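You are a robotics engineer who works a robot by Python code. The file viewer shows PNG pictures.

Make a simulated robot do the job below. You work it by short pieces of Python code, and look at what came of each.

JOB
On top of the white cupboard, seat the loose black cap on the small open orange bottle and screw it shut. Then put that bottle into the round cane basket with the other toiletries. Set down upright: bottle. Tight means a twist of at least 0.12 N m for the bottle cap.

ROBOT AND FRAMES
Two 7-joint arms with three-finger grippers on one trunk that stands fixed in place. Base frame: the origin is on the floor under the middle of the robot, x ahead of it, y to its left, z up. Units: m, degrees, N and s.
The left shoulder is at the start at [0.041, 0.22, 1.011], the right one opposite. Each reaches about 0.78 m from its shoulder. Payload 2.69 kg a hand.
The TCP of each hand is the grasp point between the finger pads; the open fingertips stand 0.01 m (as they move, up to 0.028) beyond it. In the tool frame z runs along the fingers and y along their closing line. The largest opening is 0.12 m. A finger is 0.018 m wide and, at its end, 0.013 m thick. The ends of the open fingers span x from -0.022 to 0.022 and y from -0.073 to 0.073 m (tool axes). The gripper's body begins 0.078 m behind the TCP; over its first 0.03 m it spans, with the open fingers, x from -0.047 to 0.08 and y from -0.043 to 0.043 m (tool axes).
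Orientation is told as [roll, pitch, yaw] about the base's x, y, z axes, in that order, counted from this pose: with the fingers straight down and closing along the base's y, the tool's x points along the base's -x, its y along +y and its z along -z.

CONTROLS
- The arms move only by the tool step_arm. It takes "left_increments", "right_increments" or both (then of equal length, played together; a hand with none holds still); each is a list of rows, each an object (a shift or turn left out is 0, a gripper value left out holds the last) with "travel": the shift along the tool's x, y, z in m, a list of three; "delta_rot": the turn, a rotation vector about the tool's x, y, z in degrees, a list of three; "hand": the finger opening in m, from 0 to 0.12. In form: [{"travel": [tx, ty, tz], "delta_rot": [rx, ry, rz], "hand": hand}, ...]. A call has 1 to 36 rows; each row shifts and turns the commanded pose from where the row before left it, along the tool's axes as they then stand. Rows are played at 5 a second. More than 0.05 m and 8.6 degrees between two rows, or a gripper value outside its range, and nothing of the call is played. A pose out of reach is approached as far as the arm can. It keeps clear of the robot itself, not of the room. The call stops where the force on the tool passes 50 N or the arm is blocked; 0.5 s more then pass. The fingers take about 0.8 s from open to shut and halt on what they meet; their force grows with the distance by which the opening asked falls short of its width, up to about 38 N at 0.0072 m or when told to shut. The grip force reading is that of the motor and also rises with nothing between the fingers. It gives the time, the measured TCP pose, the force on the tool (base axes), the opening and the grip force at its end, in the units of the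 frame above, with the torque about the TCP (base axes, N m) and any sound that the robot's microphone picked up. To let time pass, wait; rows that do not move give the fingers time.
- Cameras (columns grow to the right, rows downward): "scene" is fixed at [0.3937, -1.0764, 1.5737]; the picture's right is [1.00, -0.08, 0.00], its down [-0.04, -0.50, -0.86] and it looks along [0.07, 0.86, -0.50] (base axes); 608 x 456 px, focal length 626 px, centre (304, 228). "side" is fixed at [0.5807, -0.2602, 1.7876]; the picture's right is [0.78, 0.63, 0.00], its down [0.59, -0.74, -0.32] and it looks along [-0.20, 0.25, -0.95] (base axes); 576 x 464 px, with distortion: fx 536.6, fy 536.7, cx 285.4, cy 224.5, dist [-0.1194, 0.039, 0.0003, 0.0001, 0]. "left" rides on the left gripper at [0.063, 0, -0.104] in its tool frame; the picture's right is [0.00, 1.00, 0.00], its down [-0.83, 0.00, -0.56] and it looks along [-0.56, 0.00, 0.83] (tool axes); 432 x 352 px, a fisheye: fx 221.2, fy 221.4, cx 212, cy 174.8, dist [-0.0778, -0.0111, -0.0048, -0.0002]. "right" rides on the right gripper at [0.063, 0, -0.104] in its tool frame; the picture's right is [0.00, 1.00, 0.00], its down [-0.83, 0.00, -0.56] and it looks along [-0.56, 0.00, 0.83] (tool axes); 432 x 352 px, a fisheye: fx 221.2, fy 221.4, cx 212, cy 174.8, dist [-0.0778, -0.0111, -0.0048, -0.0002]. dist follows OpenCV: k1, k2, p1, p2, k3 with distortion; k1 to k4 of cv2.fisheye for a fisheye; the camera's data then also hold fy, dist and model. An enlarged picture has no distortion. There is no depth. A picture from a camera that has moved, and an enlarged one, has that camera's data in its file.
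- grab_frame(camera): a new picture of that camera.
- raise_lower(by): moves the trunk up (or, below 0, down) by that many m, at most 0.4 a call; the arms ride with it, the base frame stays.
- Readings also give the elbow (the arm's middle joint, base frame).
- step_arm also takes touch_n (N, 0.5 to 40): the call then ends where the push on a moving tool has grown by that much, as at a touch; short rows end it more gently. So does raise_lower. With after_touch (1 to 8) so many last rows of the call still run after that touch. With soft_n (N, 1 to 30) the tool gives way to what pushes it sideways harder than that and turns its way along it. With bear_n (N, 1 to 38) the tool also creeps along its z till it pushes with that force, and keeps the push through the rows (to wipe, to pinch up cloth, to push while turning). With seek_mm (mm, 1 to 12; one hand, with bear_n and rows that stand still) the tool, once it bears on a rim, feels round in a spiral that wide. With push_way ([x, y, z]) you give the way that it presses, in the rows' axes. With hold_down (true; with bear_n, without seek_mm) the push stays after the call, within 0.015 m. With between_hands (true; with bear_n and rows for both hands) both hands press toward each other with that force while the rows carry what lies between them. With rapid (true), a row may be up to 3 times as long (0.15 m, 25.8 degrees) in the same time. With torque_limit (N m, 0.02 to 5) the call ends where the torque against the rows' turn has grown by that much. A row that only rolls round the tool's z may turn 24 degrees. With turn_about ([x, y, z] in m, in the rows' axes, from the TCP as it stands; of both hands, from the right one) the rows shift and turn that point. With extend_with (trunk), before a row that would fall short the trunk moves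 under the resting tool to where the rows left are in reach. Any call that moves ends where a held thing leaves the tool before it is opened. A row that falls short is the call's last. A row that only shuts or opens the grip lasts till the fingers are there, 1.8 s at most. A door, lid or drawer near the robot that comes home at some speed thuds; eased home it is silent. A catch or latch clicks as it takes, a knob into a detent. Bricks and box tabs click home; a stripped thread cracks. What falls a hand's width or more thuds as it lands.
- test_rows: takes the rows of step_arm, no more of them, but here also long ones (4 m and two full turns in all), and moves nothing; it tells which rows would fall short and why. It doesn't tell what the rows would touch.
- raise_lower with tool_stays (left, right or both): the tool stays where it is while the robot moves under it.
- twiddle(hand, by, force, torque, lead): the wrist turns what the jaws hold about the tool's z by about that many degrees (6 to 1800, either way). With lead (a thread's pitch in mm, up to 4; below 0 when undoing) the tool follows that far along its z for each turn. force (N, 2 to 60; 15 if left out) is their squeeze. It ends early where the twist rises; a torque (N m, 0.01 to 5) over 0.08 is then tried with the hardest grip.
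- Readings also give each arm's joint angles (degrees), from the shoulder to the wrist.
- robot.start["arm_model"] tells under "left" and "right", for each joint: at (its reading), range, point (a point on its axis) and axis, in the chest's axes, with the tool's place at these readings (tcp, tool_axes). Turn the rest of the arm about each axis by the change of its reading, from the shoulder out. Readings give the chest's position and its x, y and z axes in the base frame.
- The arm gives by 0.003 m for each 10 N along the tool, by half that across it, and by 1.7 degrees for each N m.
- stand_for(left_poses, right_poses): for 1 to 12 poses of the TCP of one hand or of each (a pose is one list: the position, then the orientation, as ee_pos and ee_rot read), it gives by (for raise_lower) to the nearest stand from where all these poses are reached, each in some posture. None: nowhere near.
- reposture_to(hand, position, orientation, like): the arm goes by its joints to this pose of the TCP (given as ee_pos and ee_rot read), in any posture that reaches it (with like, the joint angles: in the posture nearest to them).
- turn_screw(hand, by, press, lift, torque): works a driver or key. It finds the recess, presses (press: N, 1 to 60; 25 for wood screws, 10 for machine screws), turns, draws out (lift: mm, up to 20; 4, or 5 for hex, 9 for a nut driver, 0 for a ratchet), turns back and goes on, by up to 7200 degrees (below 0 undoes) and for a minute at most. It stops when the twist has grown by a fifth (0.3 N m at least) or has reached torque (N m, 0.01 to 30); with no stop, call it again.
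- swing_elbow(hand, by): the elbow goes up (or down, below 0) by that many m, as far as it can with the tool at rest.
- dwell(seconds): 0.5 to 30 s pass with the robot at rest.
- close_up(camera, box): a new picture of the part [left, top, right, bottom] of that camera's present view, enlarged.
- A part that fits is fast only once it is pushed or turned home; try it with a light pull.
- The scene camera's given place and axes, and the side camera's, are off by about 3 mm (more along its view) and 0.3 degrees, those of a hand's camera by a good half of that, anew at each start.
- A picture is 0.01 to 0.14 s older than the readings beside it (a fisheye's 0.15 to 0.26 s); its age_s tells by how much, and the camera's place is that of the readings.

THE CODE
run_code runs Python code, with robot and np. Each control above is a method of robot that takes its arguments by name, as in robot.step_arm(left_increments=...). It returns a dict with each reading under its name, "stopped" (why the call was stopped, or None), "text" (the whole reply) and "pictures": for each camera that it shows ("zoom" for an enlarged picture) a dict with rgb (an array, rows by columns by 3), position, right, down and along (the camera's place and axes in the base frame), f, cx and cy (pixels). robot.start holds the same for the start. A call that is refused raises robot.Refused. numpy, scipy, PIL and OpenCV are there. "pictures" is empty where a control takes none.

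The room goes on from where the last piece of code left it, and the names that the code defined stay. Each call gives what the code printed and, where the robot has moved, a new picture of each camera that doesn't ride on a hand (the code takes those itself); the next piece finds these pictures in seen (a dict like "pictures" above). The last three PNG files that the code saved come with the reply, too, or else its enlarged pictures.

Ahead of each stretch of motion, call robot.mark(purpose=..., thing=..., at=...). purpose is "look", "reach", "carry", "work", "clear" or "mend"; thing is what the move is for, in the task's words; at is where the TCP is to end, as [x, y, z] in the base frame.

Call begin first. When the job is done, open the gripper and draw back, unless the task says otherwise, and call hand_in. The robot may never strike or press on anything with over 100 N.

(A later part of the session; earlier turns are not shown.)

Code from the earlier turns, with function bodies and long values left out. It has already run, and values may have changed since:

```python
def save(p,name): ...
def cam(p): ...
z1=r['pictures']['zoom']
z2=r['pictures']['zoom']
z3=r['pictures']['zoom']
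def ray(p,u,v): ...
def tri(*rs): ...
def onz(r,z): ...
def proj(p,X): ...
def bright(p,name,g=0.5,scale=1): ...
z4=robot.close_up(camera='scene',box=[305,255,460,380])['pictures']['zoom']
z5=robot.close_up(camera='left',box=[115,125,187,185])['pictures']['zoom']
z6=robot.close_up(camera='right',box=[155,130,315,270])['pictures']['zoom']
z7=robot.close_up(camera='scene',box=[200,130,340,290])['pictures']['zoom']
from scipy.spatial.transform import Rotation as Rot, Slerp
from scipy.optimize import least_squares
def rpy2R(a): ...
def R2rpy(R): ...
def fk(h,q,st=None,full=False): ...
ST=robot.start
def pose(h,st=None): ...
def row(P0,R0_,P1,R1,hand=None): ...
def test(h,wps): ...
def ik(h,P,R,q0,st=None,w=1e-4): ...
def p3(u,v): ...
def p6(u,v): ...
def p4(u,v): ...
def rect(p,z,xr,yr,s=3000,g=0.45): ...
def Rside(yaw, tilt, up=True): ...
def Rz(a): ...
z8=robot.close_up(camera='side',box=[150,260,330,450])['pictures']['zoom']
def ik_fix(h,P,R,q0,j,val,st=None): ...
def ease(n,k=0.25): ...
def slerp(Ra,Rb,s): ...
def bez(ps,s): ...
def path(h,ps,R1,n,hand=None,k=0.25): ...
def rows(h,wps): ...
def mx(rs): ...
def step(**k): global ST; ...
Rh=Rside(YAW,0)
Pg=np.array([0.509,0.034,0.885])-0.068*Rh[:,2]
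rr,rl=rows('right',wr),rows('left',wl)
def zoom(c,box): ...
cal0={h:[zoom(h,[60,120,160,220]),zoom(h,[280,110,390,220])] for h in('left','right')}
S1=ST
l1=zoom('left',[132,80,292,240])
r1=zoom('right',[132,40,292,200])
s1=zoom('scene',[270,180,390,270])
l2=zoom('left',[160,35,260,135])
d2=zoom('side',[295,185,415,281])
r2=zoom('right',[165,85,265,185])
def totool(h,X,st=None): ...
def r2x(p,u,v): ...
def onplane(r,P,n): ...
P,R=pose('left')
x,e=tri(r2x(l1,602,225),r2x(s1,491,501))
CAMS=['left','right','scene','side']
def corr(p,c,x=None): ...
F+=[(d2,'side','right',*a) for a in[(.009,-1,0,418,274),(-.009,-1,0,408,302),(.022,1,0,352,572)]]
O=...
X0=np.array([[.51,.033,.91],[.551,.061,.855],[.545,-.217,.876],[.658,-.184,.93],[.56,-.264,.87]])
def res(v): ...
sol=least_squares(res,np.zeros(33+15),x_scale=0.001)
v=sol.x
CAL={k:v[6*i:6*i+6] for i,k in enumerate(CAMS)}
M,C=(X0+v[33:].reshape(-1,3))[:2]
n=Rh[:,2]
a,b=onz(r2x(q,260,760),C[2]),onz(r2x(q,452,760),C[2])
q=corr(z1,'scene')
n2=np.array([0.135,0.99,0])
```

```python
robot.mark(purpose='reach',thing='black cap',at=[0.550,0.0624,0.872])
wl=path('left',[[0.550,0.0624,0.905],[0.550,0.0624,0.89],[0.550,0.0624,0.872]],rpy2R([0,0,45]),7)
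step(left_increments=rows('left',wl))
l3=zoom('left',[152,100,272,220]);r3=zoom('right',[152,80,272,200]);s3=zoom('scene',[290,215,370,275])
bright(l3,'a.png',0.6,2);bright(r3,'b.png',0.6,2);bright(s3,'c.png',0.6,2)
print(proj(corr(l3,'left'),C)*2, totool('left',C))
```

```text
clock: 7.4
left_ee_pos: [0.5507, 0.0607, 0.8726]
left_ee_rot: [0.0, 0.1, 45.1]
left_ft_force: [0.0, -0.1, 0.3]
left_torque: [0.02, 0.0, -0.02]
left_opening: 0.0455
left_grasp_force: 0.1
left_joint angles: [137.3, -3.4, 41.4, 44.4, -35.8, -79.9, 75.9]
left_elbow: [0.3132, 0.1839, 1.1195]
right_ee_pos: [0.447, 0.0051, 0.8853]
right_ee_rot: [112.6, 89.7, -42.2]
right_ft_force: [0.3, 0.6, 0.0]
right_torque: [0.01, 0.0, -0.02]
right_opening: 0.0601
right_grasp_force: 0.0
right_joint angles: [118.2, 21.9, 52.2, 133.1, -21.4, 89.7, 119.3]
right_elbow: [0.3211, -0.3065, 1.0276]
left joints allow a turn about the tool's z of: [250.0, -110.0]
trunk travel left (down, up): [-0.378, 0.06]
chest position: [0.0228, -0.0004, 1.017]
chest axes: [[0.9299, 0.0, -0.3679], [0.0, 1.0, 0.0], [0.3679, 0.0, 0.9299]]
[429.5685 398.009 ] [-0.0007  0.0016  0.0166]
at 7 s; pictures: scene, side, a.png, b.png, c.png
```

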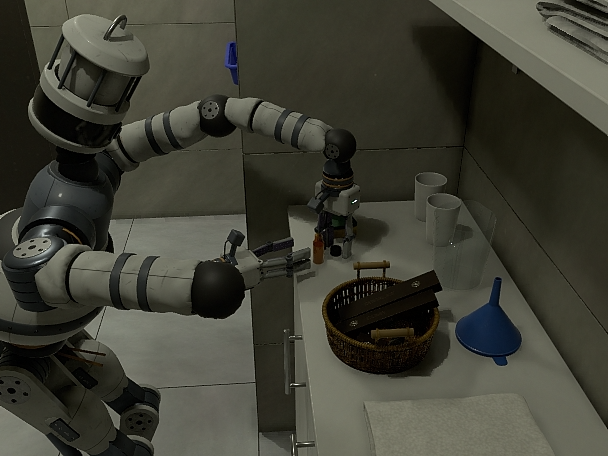

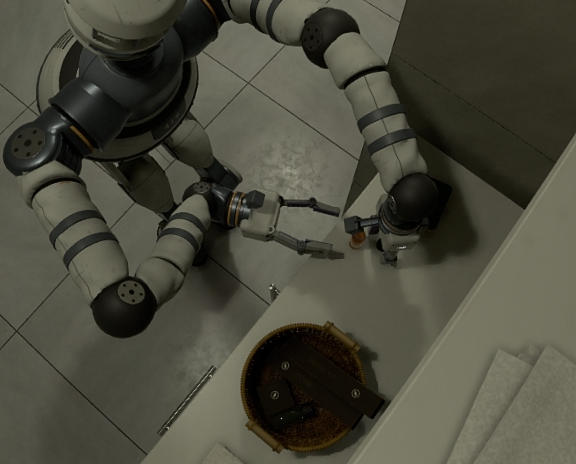

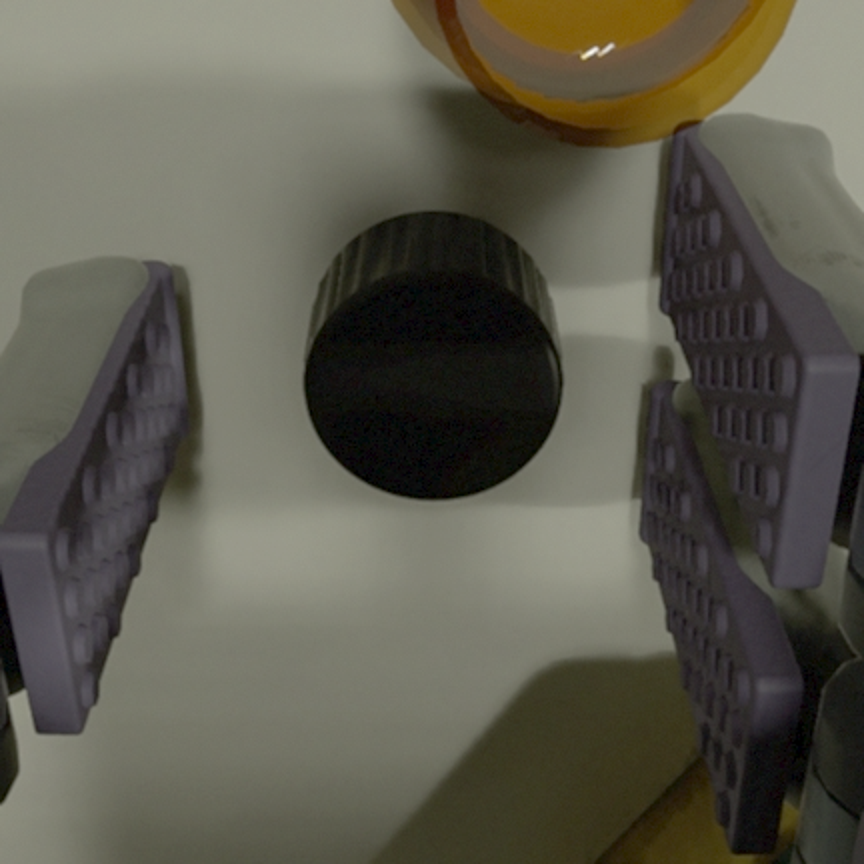

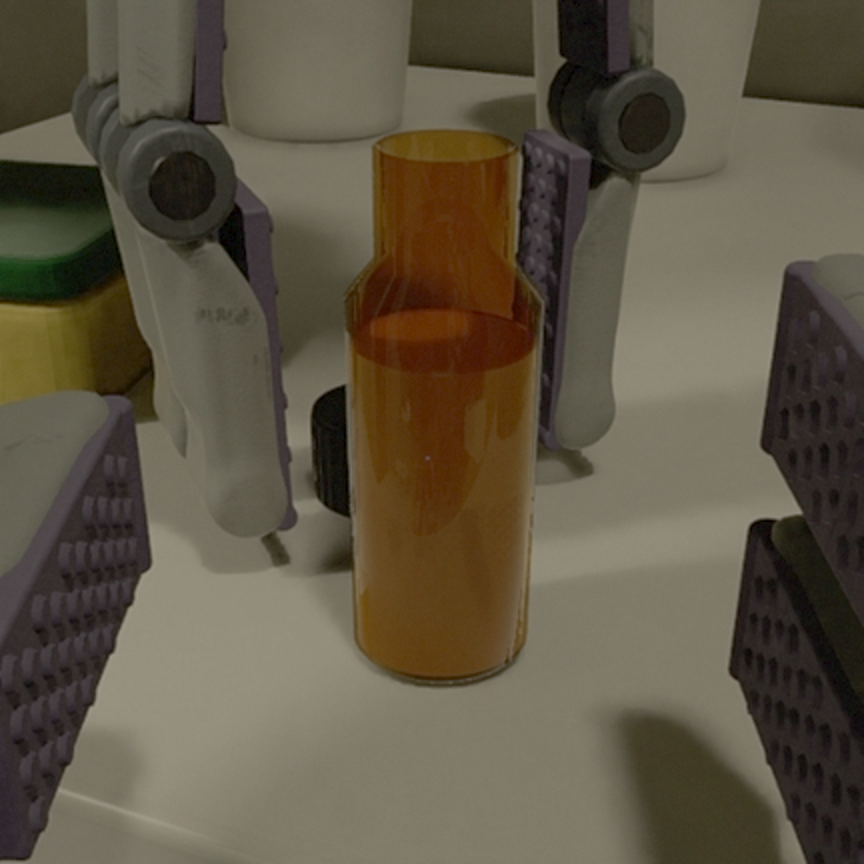

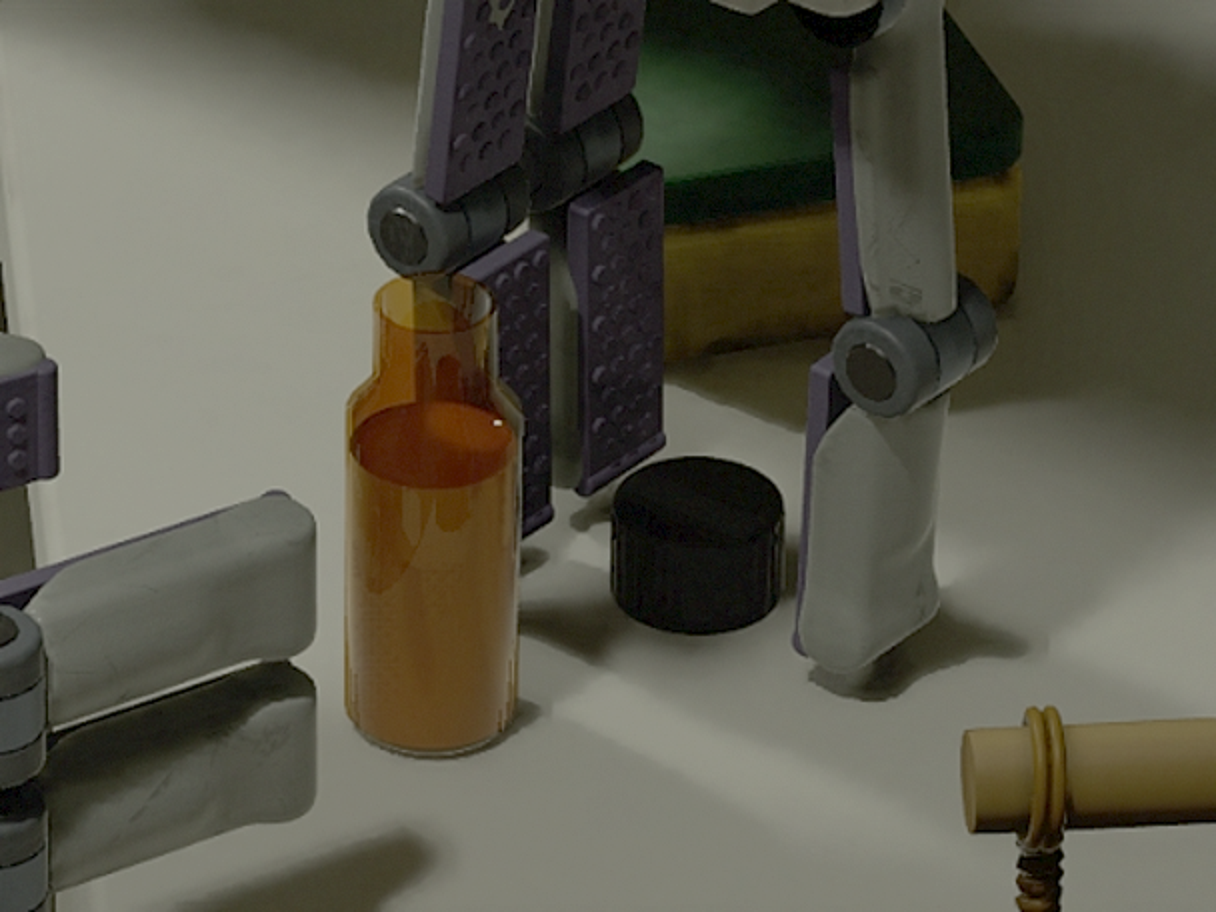

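```python
step(left_increments=[{'travel':[0,0.0015,0.0005],'hand':0.03},{'hand':0.03},{'hand':0.018}])
l4=zoom('left',[152,100,272,220]);s4=zoom('scene',[290,215,370,275])
bright(l4,'a.png',0.6,2);bright(s4,'c.png',0.6,2)
```

```text
clock: 9.0
left_ee_pos: [0.5482, 0.0631, 0.8727]
left_ee_rot: [0.0, 0.1, 45.1]
left_ft_force: [-0.5, -0.3, 1.1]
left_mean force: [0.27, -0.07, 0.13]
left_torque: [0.02, 0.0, -0.01]
left_opening: 0.0239
left_grasp_force: 22.2
left_joint angles: [137.7, -2.9, 41.3, 45.5, -35.8, -79.4, 76.0]
left_elbow: [0.3092, 0.1853, 1.1189]
right_ee_pos: [0.4469, 0.0052, 0.8853]
right_ee_rot: [112.9, 89.8, -42.0]
right_ft_force: [0.0, 0.2, -0.2]
right_mean force: [0.01, -0.03, -0.14]
right_torque: [-0.01, -0.04, 0.0]
right_opening: 0.0601
right_grasp_force: 0.0
right_joint angles: [118.2, 21.9, 52.2, 133.1, -21.5, 89.7, 119.3]
right_elbow: [0.3211, -0.3065, 1.0276]
left joints allow a turn about the tool's z of: [250.0, -110.0]
trunk travel left (down, up): [-0.378, 0.06]
chest position: [0.0228, -0.0004, 1.017]
chest axes: [[0.9299, 0.0, -0.3678], [0.0, 1.0, 0.0], [0.3678, 0.0, 0.9299]]
at 9 s; pictures: scene, side, a.png, c.png
```

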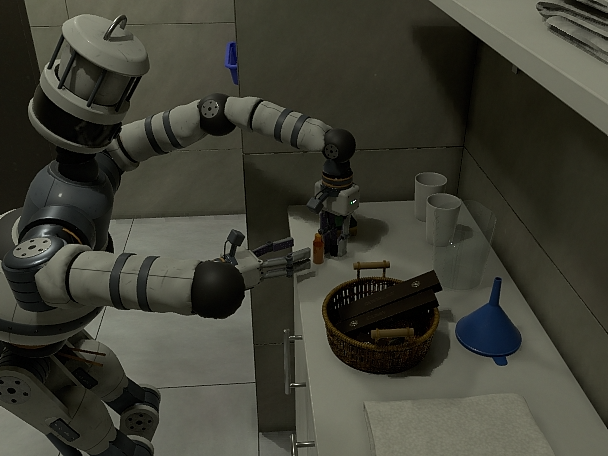

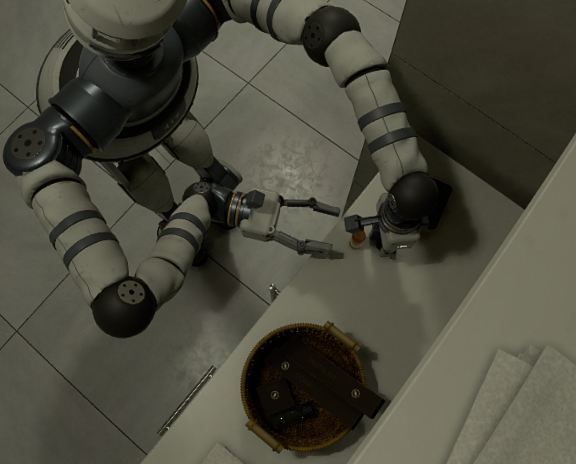

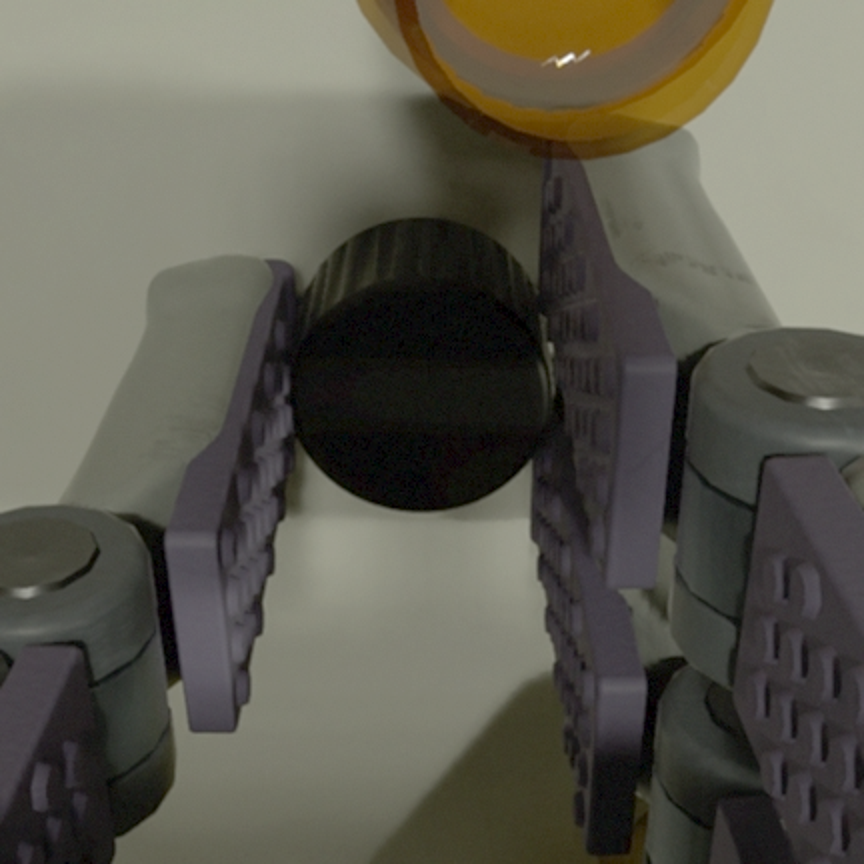

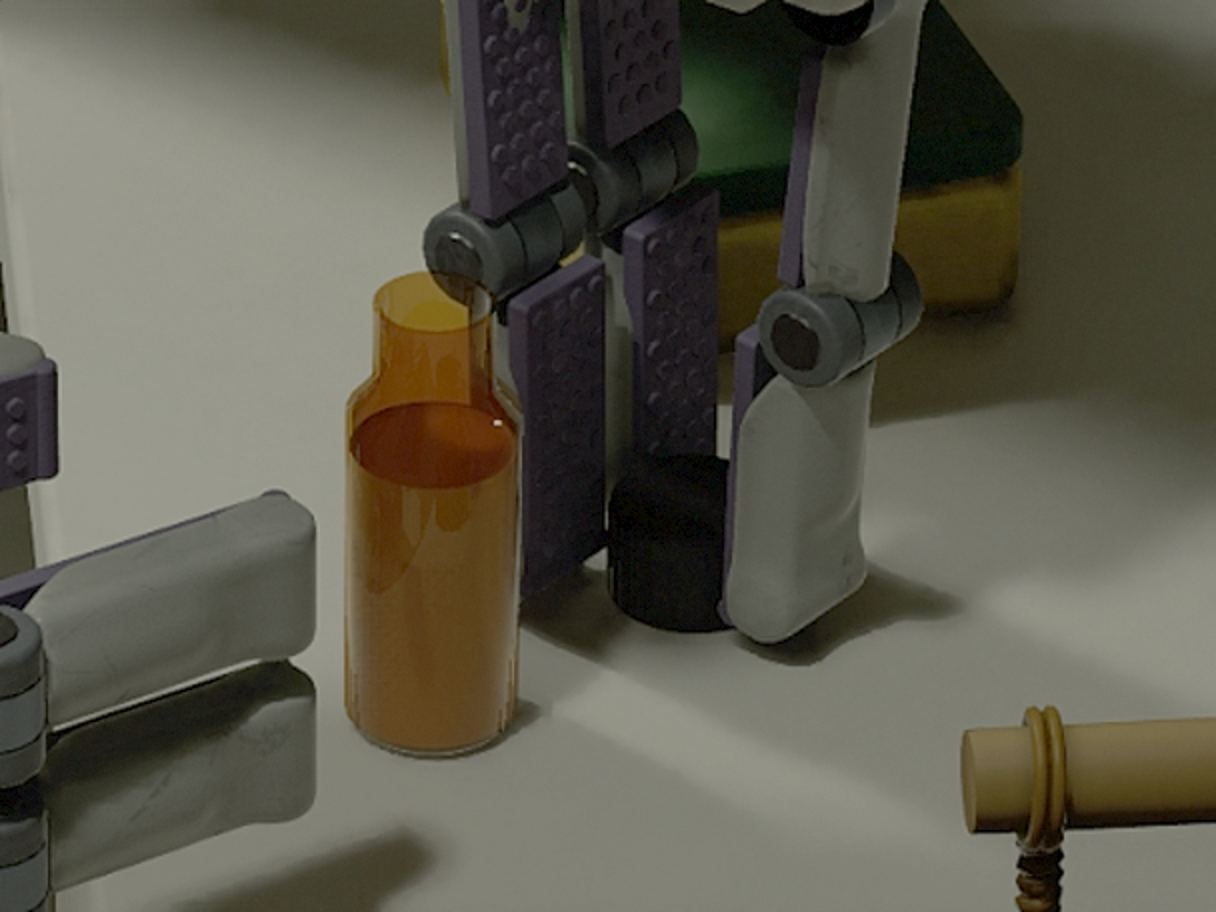

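```python
from scipy.interpolate import PchipInterpolator as PC
CMD={'left':(np.array([0.5493,0.0622,0.8724]),rpy2R([0,0,45])),'right':(Pg.copy(),Rh.copy())}
def crows(h,wps):
    P,R=CMD[h];out=[]
    for w in wps:
        out.append(row(P,R,w[0],w[1],w[2] if len(w)>2 else None));P,R=np.array(w[0]),w[1]
    return out
def short(st):
    for k,v in st.items():
        if k not in('text','pictures','chest axes','trunk travel left (down, up)') and 'elbow' not in k: print(k,':',v)
def go(l=None,r=None,check=True,**k):
    global ST
    a={}
    if l: a['left_increments']=crows('left',l)
    if r: a['right_increments']=crows('right',r)
    if check:
        t=robot.test_rows(**a)['text']
        if t!='every row is in reach': print(t);return None
    ST=robot.step_arm(**a,**k);print(ST['text'])
    for h,w in(('left',l),('right',r)):
        if w: CMD[h]=(np.array(w[-1][0]),w[-1][1]) if not(ST['stopped'] or 'bear_n' in k) else pose(h)
    return ST
n=18;t=np.arange(1,n+1)
Pl=PC([0,1,4,7,10,14,16,18],[CMD['left'][0],[0.5493,0.0622,0.879],[0.548,0.064,0.918],[0.542,0.063,0.944],[0.528,0.051,0.950],[0.511,0.0355,0.949],[0.5091,0.0336,0.947],[0.5091,0.0336,0.947]])(t)
yl=PC([0,4,6,14,16,18],[45,45,55,112,120,120])(t)
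wl=[(p,rpy2R([0,0,y])) for p,y in zip(Pl,yl)]
Ph=np.array([0.5090,0.0346,0.8675])-0.008*Rh[:,2]
sr=np.r_[np.zeros(6),ease(12)]
wr=[(Pg+(Ph-Pg)*s,Rh,0.06 if s==0 else 0.048) for s in sr]
print(mx(crows('left',wl)))
robot.mark(purpose='carry',thing='black cap (right hand reaches for the orange bottle)',at=[0.5091,0.0336,0.947])
if go(wl,wr):
    S5=ST
    l5=zoom('left',[152,80,272,200]);r5=zoom('right',[142,80,282,220]);s5=zoom('scene',[278,210,358,270])
    bright(l5,'a.png',0.6,2);bright(r5,'b.png',0.6,2);bright(s5,'c.png',0.6,2)
```

```text
(np.float64(0.014654630974579195), np.float64(8.0488998129821))
clock: 12.9
left_ee_pos: [0.5091, 0.0342, 0.9465]
left_ee_rot: [-0.1, -0.1, 119.7]
left_ft_force: [-0.4, -0.1, 0.5]
left_torque: [0.02, 0.03, 0.0]
left_opening: 0.0239
left_grasp_force: 22.6
left_joint angles: [152.8, -7.8, 33.0, 53.0, -20.0, -81.2, 151.0]
left_elbow: [0.2738, 0.1641, 1.1804]
right_ee_pos: [0.4999, 0.0298, 0.8675]
right_ee_rot: [125.4, 89.6, -29.4]
right_ft_force: [0.0, 0.4, 1.5]
right_torque: [-0.02, 0.01, 0.02]
right_opening: 0.0481
right_grasp_force: 0.1
right_joint angles: [116.9, 17.2, 53.2, 118.3, -20.2, 80.3, 123.5]
right_elbow: [0.3263, -0.2861, 1.0197]
left joints allow a turn about the tool's z of: [340.0, -40.0]
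right joints allow a turn about the tool's z of: [150.0, -130.0]
trunk travel left (down, up): [-0.378, 0.06]
chest position: [0.0235, -0.0007, 1.0179]
chest axes: [[0.9295, 0.0, -0.3689], [0.0, 1.0, 0.0001], [0.3689, -0.0001, 0.9295]]
at 13 s; pictures: scene, side, a.png, b.png, c.png
```

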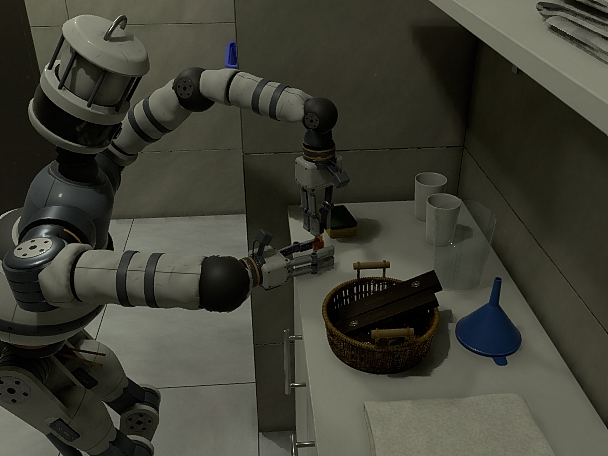

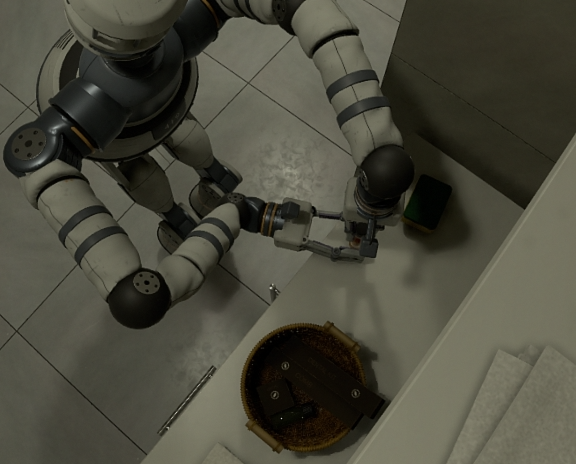

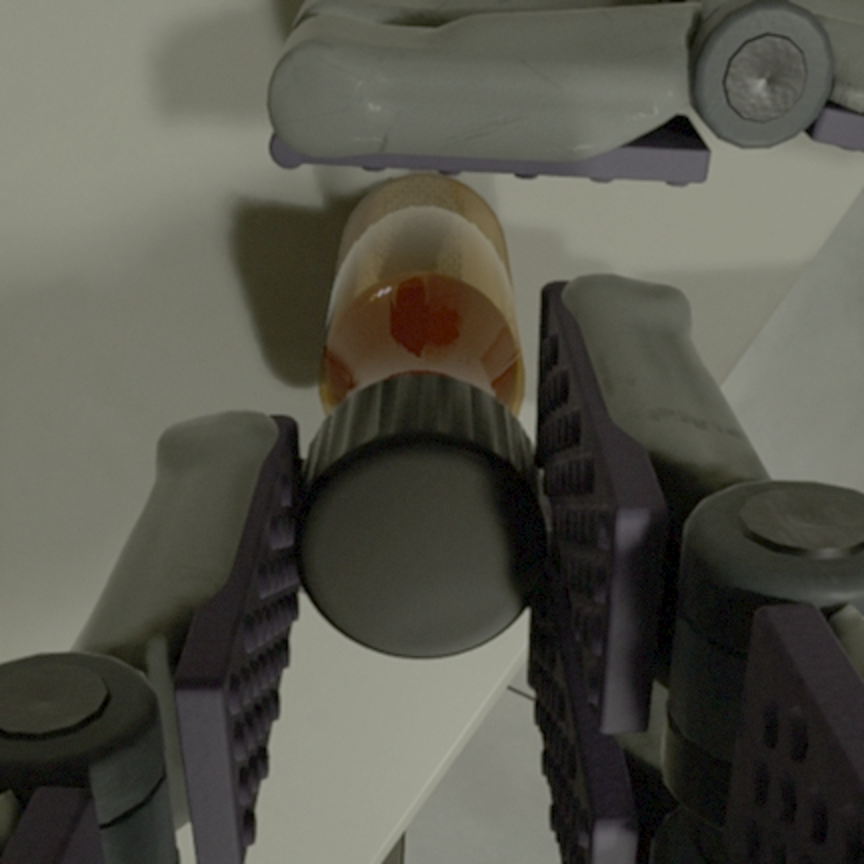

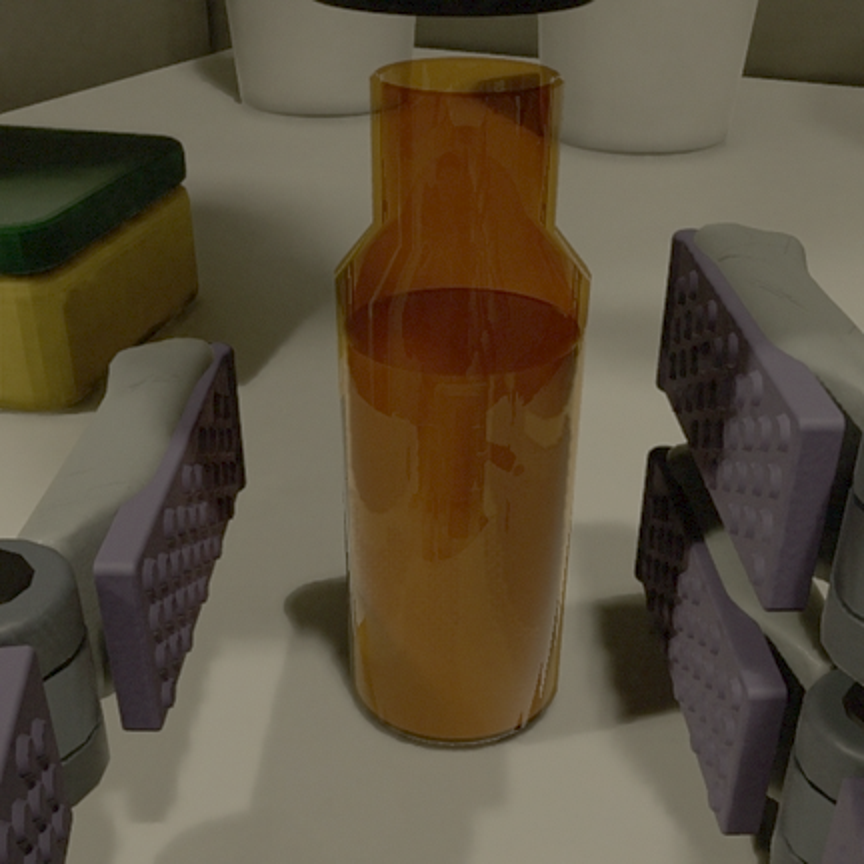

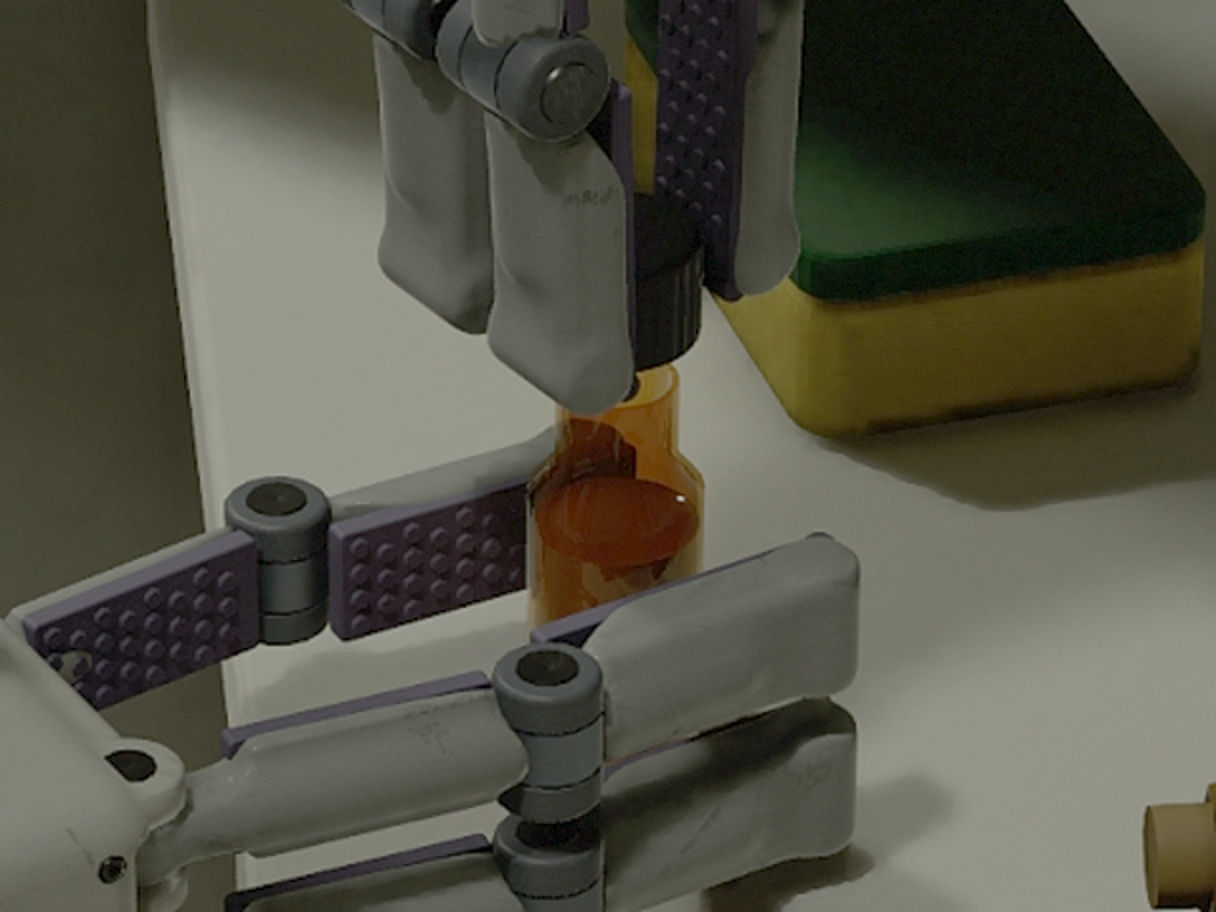

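```python
robot.mark(purpose='reach',thing='orange bottle',at=[float(x) for x in Ph])
Ph2=Ph+0.0007*Rh[:,1]
go(r=[(Ph2,Rh,0.036),(Ph2,Rh,0.028),(Ph2,Rh,0.018)])
l6=zoom('left',[152,80,272,200]);r6=zoom('right',[147,35,277,165]);s6=zoom('scene',[278,210,358,270])
bright(l6,'a.png',0.6,2);bright(r6,'b.png',0.5,2);bright(s6,'c.png',0.6,2)
```

```text
clock: 15.4
left_ee_pos: [0.5091, 0.0343, 0.9463]
left_ee_rot: [-0.1, -0.1, 119.7]
left_ft_force: [-0.4, 0.8, -0.2]
left_mean force: [0.2, -0.04, 0.13]
left_torque: [-0.02, 0.0, 0.01]
left_opening: 0.0239
left_grasp_force: 22.1
left_joint angles: [152.8, -7.7, 33.0, 53.0, -20.0, -81.2, 150.9]
left_elbow: [0.2737, 0.1658, 1.1819]
right_ee_pos: [0.5022, 0.0302, 0.8657]
right_ee_rot: [122.2, 89.7, -32.7]
right_ft_force: [-0.2, 0.5, 0.1]
right_mean force: [0.01, 0.21, -0.15]
right_torque: [0.01, 0.02, 0.01]
right_opening: 0.0237
right_grasp_force: 22.0
right_joint angles: [116.8, 17.4, 53.2, 118.2, -20.3, 80.1, 123.5]
right_elbow: [0.3243, -0.2867, 1.0207]
right joints allow a turn about the tool's z of: [150.0, -130.0]
trunk travel left (down, up): [-0.378, 0.06]
chest position: [0.0236, -0.0006, 1.0179]
chest axes: [[0.9294, 0.0, -0.369], [0.0, 1.0, 0.0], [0.369, 0.0, 0.9294]]
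at 15 s; pictures: scene, side, a.png, b.png, c.png
```

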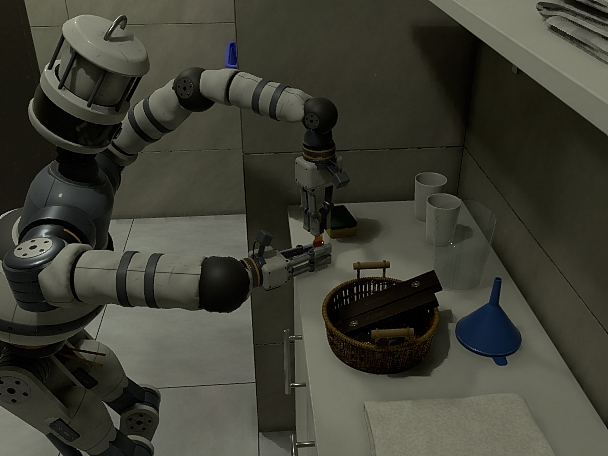

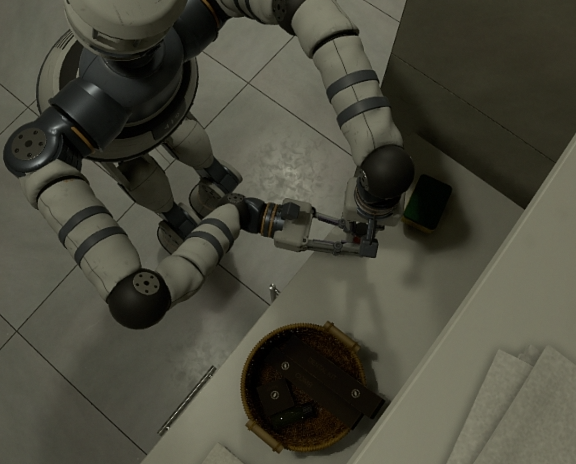

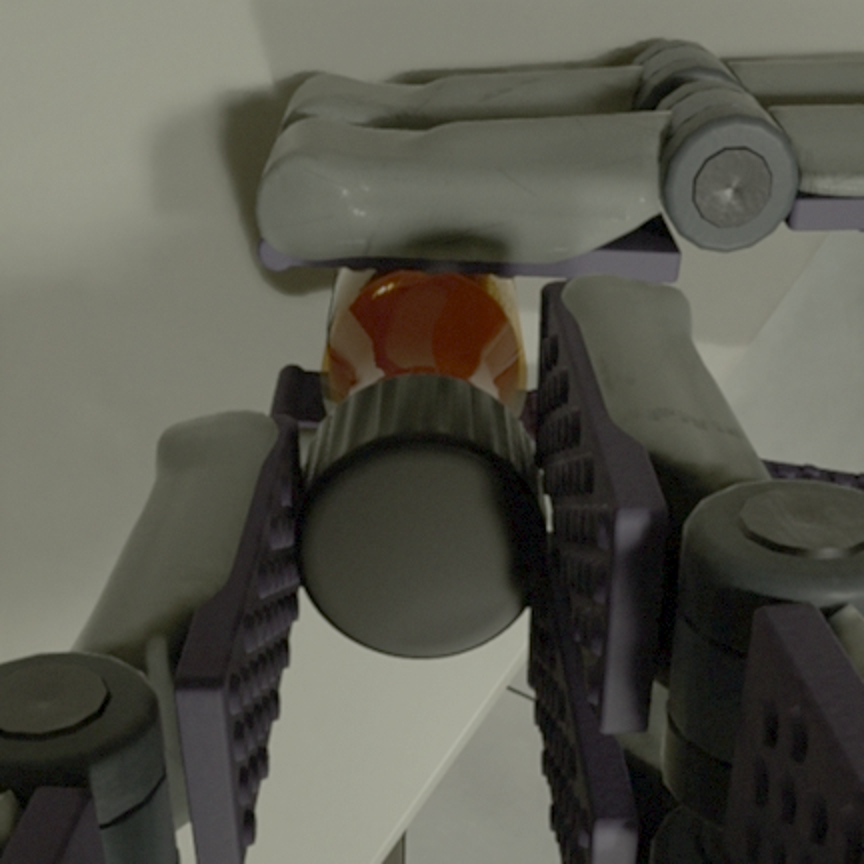

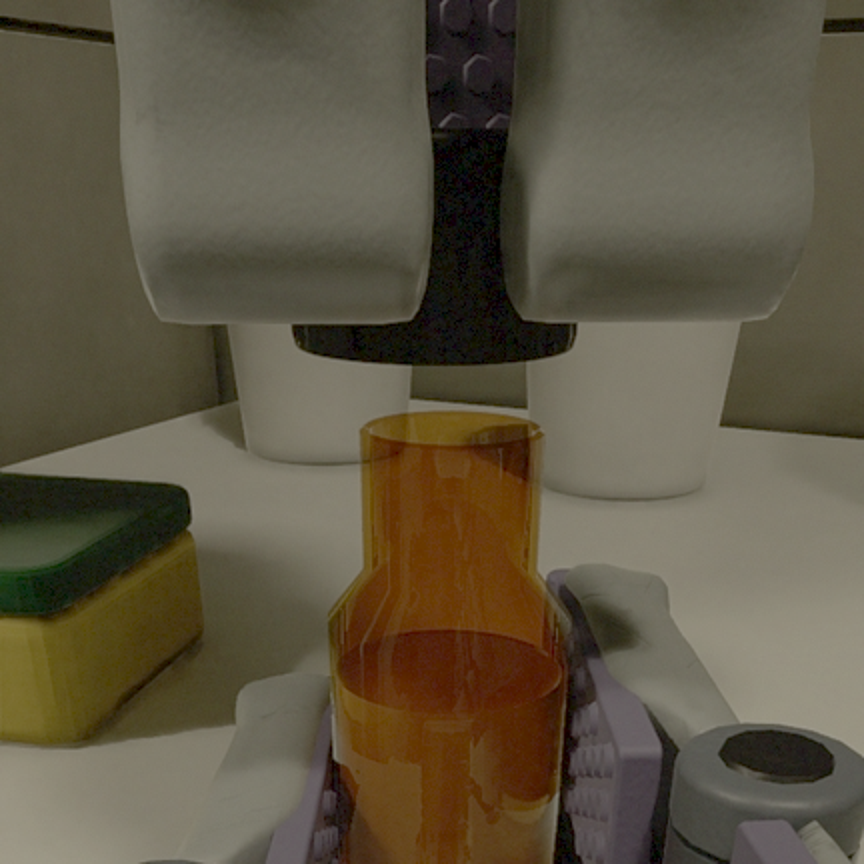

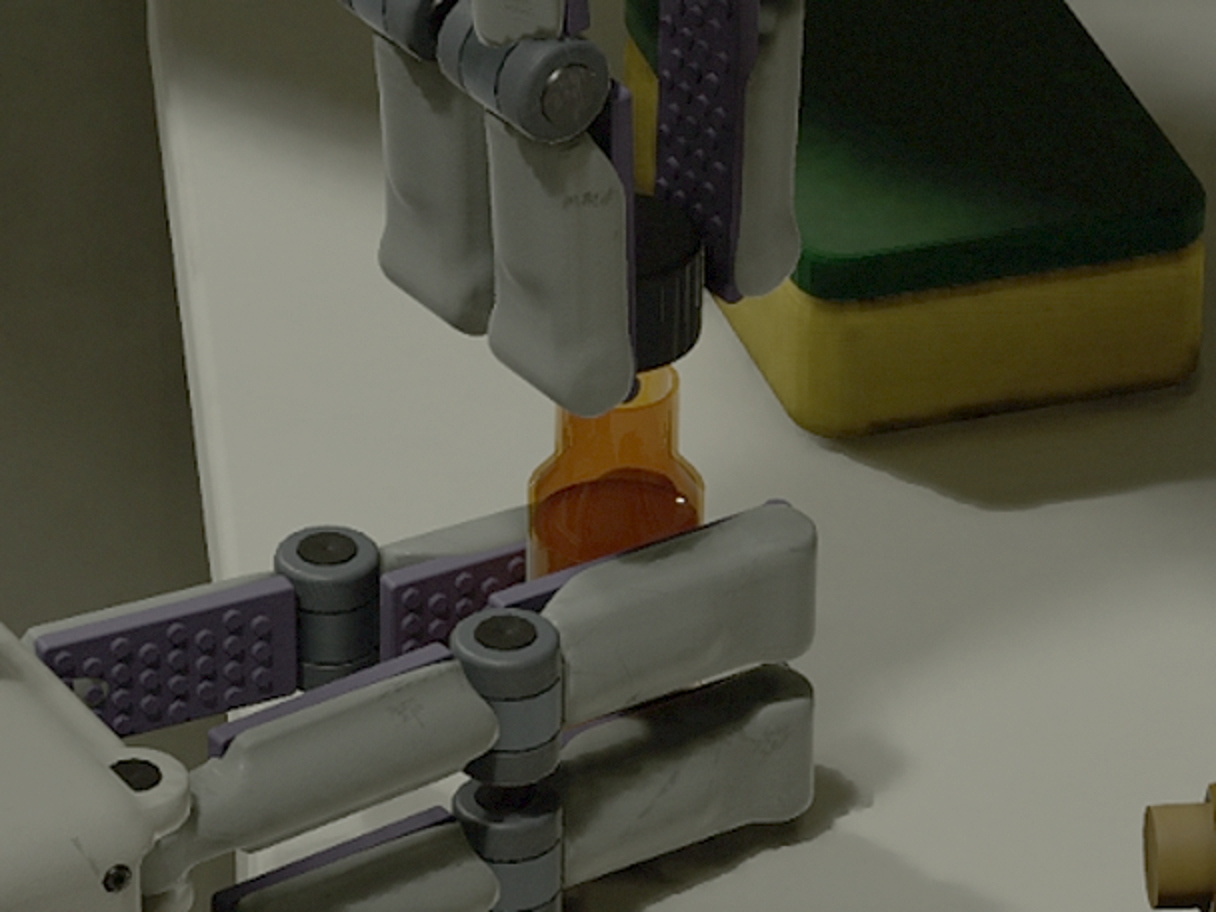

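```python
robot.mark(purpose='carry',thing='black cap',at=[0.5097,0.032,0.929])
step(left_increments=[{'travel':[0.0016,0.0003,0.002]},{'travel':[0,0,0.003]}]+[{'travel':[0,0,0.002]}]*9,touch_n=3)
def look():
    global l7,r7,s7
    l7=zoom('left',[152,80,272,200]);r7=zoom('right',[147,50,277,180]);s7=zoom('scene',[278,210,358,270])
    bright(l7,'a.png',0.6,1.5);bright(r7,'b.png',0.5,2);bright(s7,'c.png',0.6,1.5)
look()
```

```text
clock: 17.8
left_ee_pos: [0.5094, 0.0331, 0.9317]
left_ee_rot: [-0.1, -0.1, 119.7]
left_ft_force: [-0.4, -0.2, 0.4]
left_torque: [0.03, -0.01, 0.01]
left_opening: 0.0239
left_grasp_force: 21.9
left_joint angles: [152.0, -8.1, 32.4, 54.6, -20.0, -78.7, 151.3]
left_elbow: [0.2757, 0.1635, 1.18]
right_ee_pos: [0.5024, 0.0298, 0.8657]
right_ee_rot: [111.4, 89.6, -43.4]
right_ft_force: [0.1, -0.1, 0.6]
right_torque: [-0.04, 0.05, 0.01]
right_opening: 0.0237
right_grasp_force: 22.5
right_joint angles: [116.8, 17.5, 53.2, 118.2, -20.3, 80.1, 123.5]
right_elbow: [0.3243, -0.2867, 1.0207]
left joints allow a turn about the tool's z of: [340.0, -30.0]
trunk travel left (down, up): [-0.378, 0.06]
chest position: [0.0236, -0.0006, 1.0178]
chest axes: [[0.9294, 0.0, -0.369], [0.0, 1.0, 0.0], [0.369, 0.0, 0.9294]]
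stopped in row 9 (left hand): the force on the tool changed by as much as was asked; the commanded pose now lies on the row's line, as far along as the tool got
at 18 s; pictures: scene, side, a.png, b.png, c.png
```

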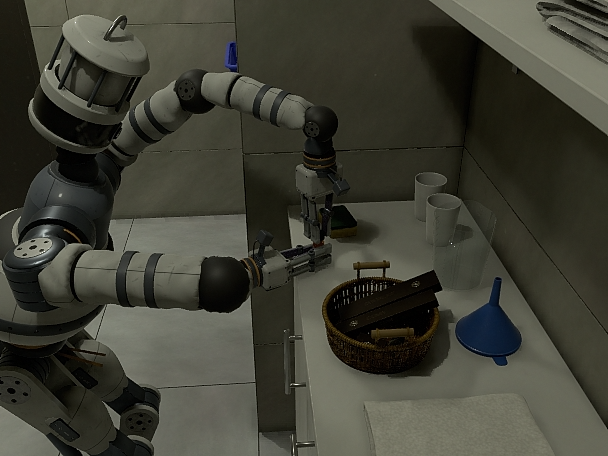

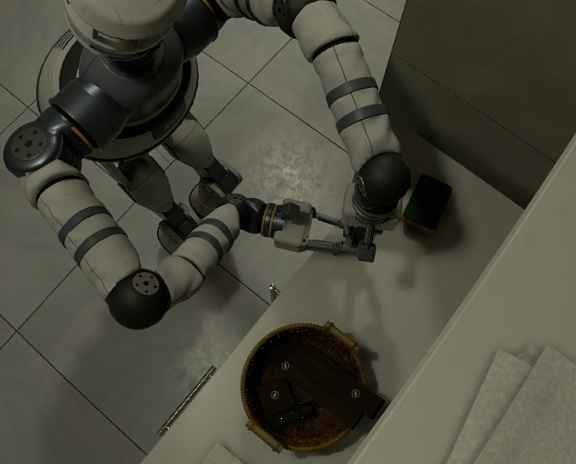

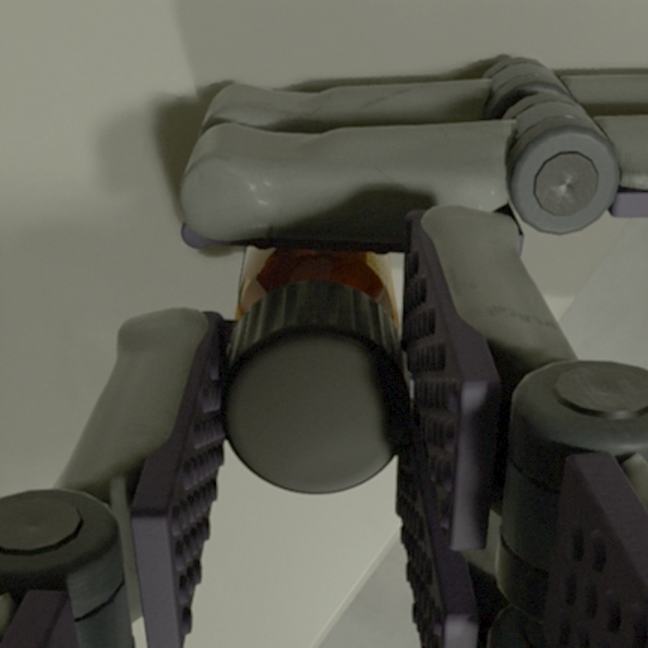

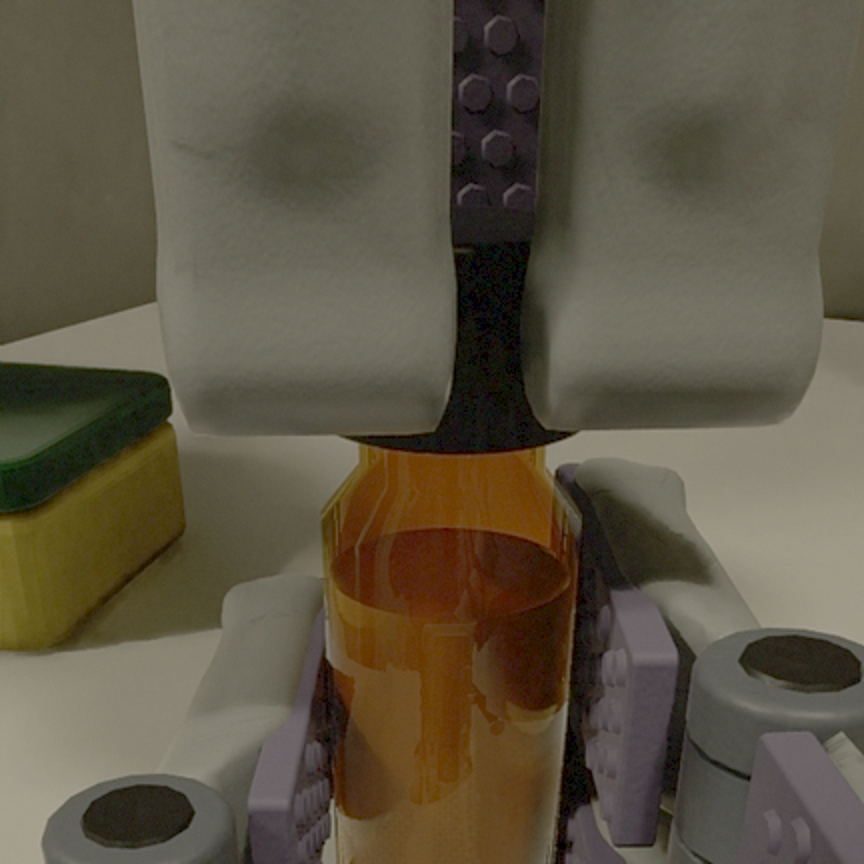

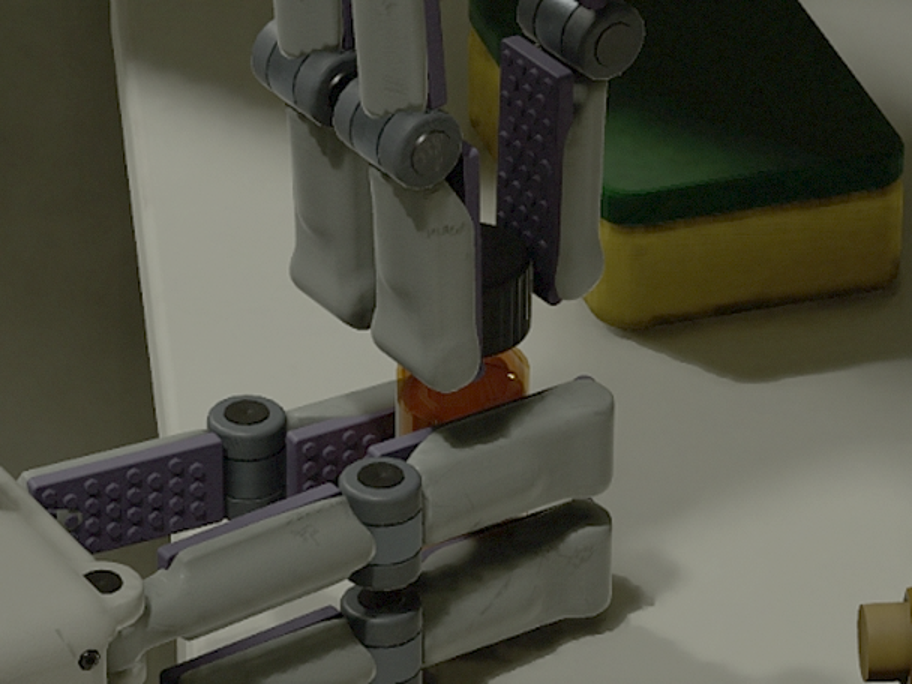

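```python
robot.mark(purpose='work',thing='black cap',at=[0.5094,0.0331,0.929])
rs=[{'delta_rot':[0,0,4],'travel':[-0.0004,0,0]}]+[{'delta_rot':[0,0,8.5]}]*30+[{'delta_rot':[0,0,5]}]*5
step(left_increments=rs,bear_n=4,torque_limit=0.17,turn_about=[-0.0008,0.0002,0])
look()
```

```text
clock: 25.4
left_ee_pos: [0.5102, 0.0335, 0.928]
left_ee_rot: [-0.3, 0.0, -164.2]
left_ft_force: [-1.7, 0.3, 2.9]
left_torque: [0.02, 0.07, 0.03]
left_opening: 0.0239
left_grasp_force: 22.3
left_joint angles: [139.0, 2.8, 66.2, 54.7, -55.5, -89.6, -118.5]
left_elbow: [0.306, 0.2106, 1.1348]
right_ee_pos: [0.5026, 0.0298, 0.8657]
right_ee_rot: [96.3, 89.8, -58.5]
right_ft_force: [2.0, -0.6, 0.4]
right_torque: [0.01, 0.11, -0.03]
right_opening: 0.0237
right_grasp_force: 22.4
right_joint angles: [116.8, 17.5, 53.2, 118.2, -20.1, 80.0, 123.5]
right_elbow: [0.3243, -0.2867, 1.0207]
left joints allow a turn about the tool's z of: [50.0, -320.0]
trunk travel left (down, up): [-0.378, 0.06]
chest position: [0.0234, -0.0006, 1.0178]
chest axes: [[0.9295, 0.0, -0.3688], [0.0, 1.0, 0.0], [0.3688, 0.0, 0.9295]]
at 25 s; pictures: scene, side, a.png, b.png, c.png
```

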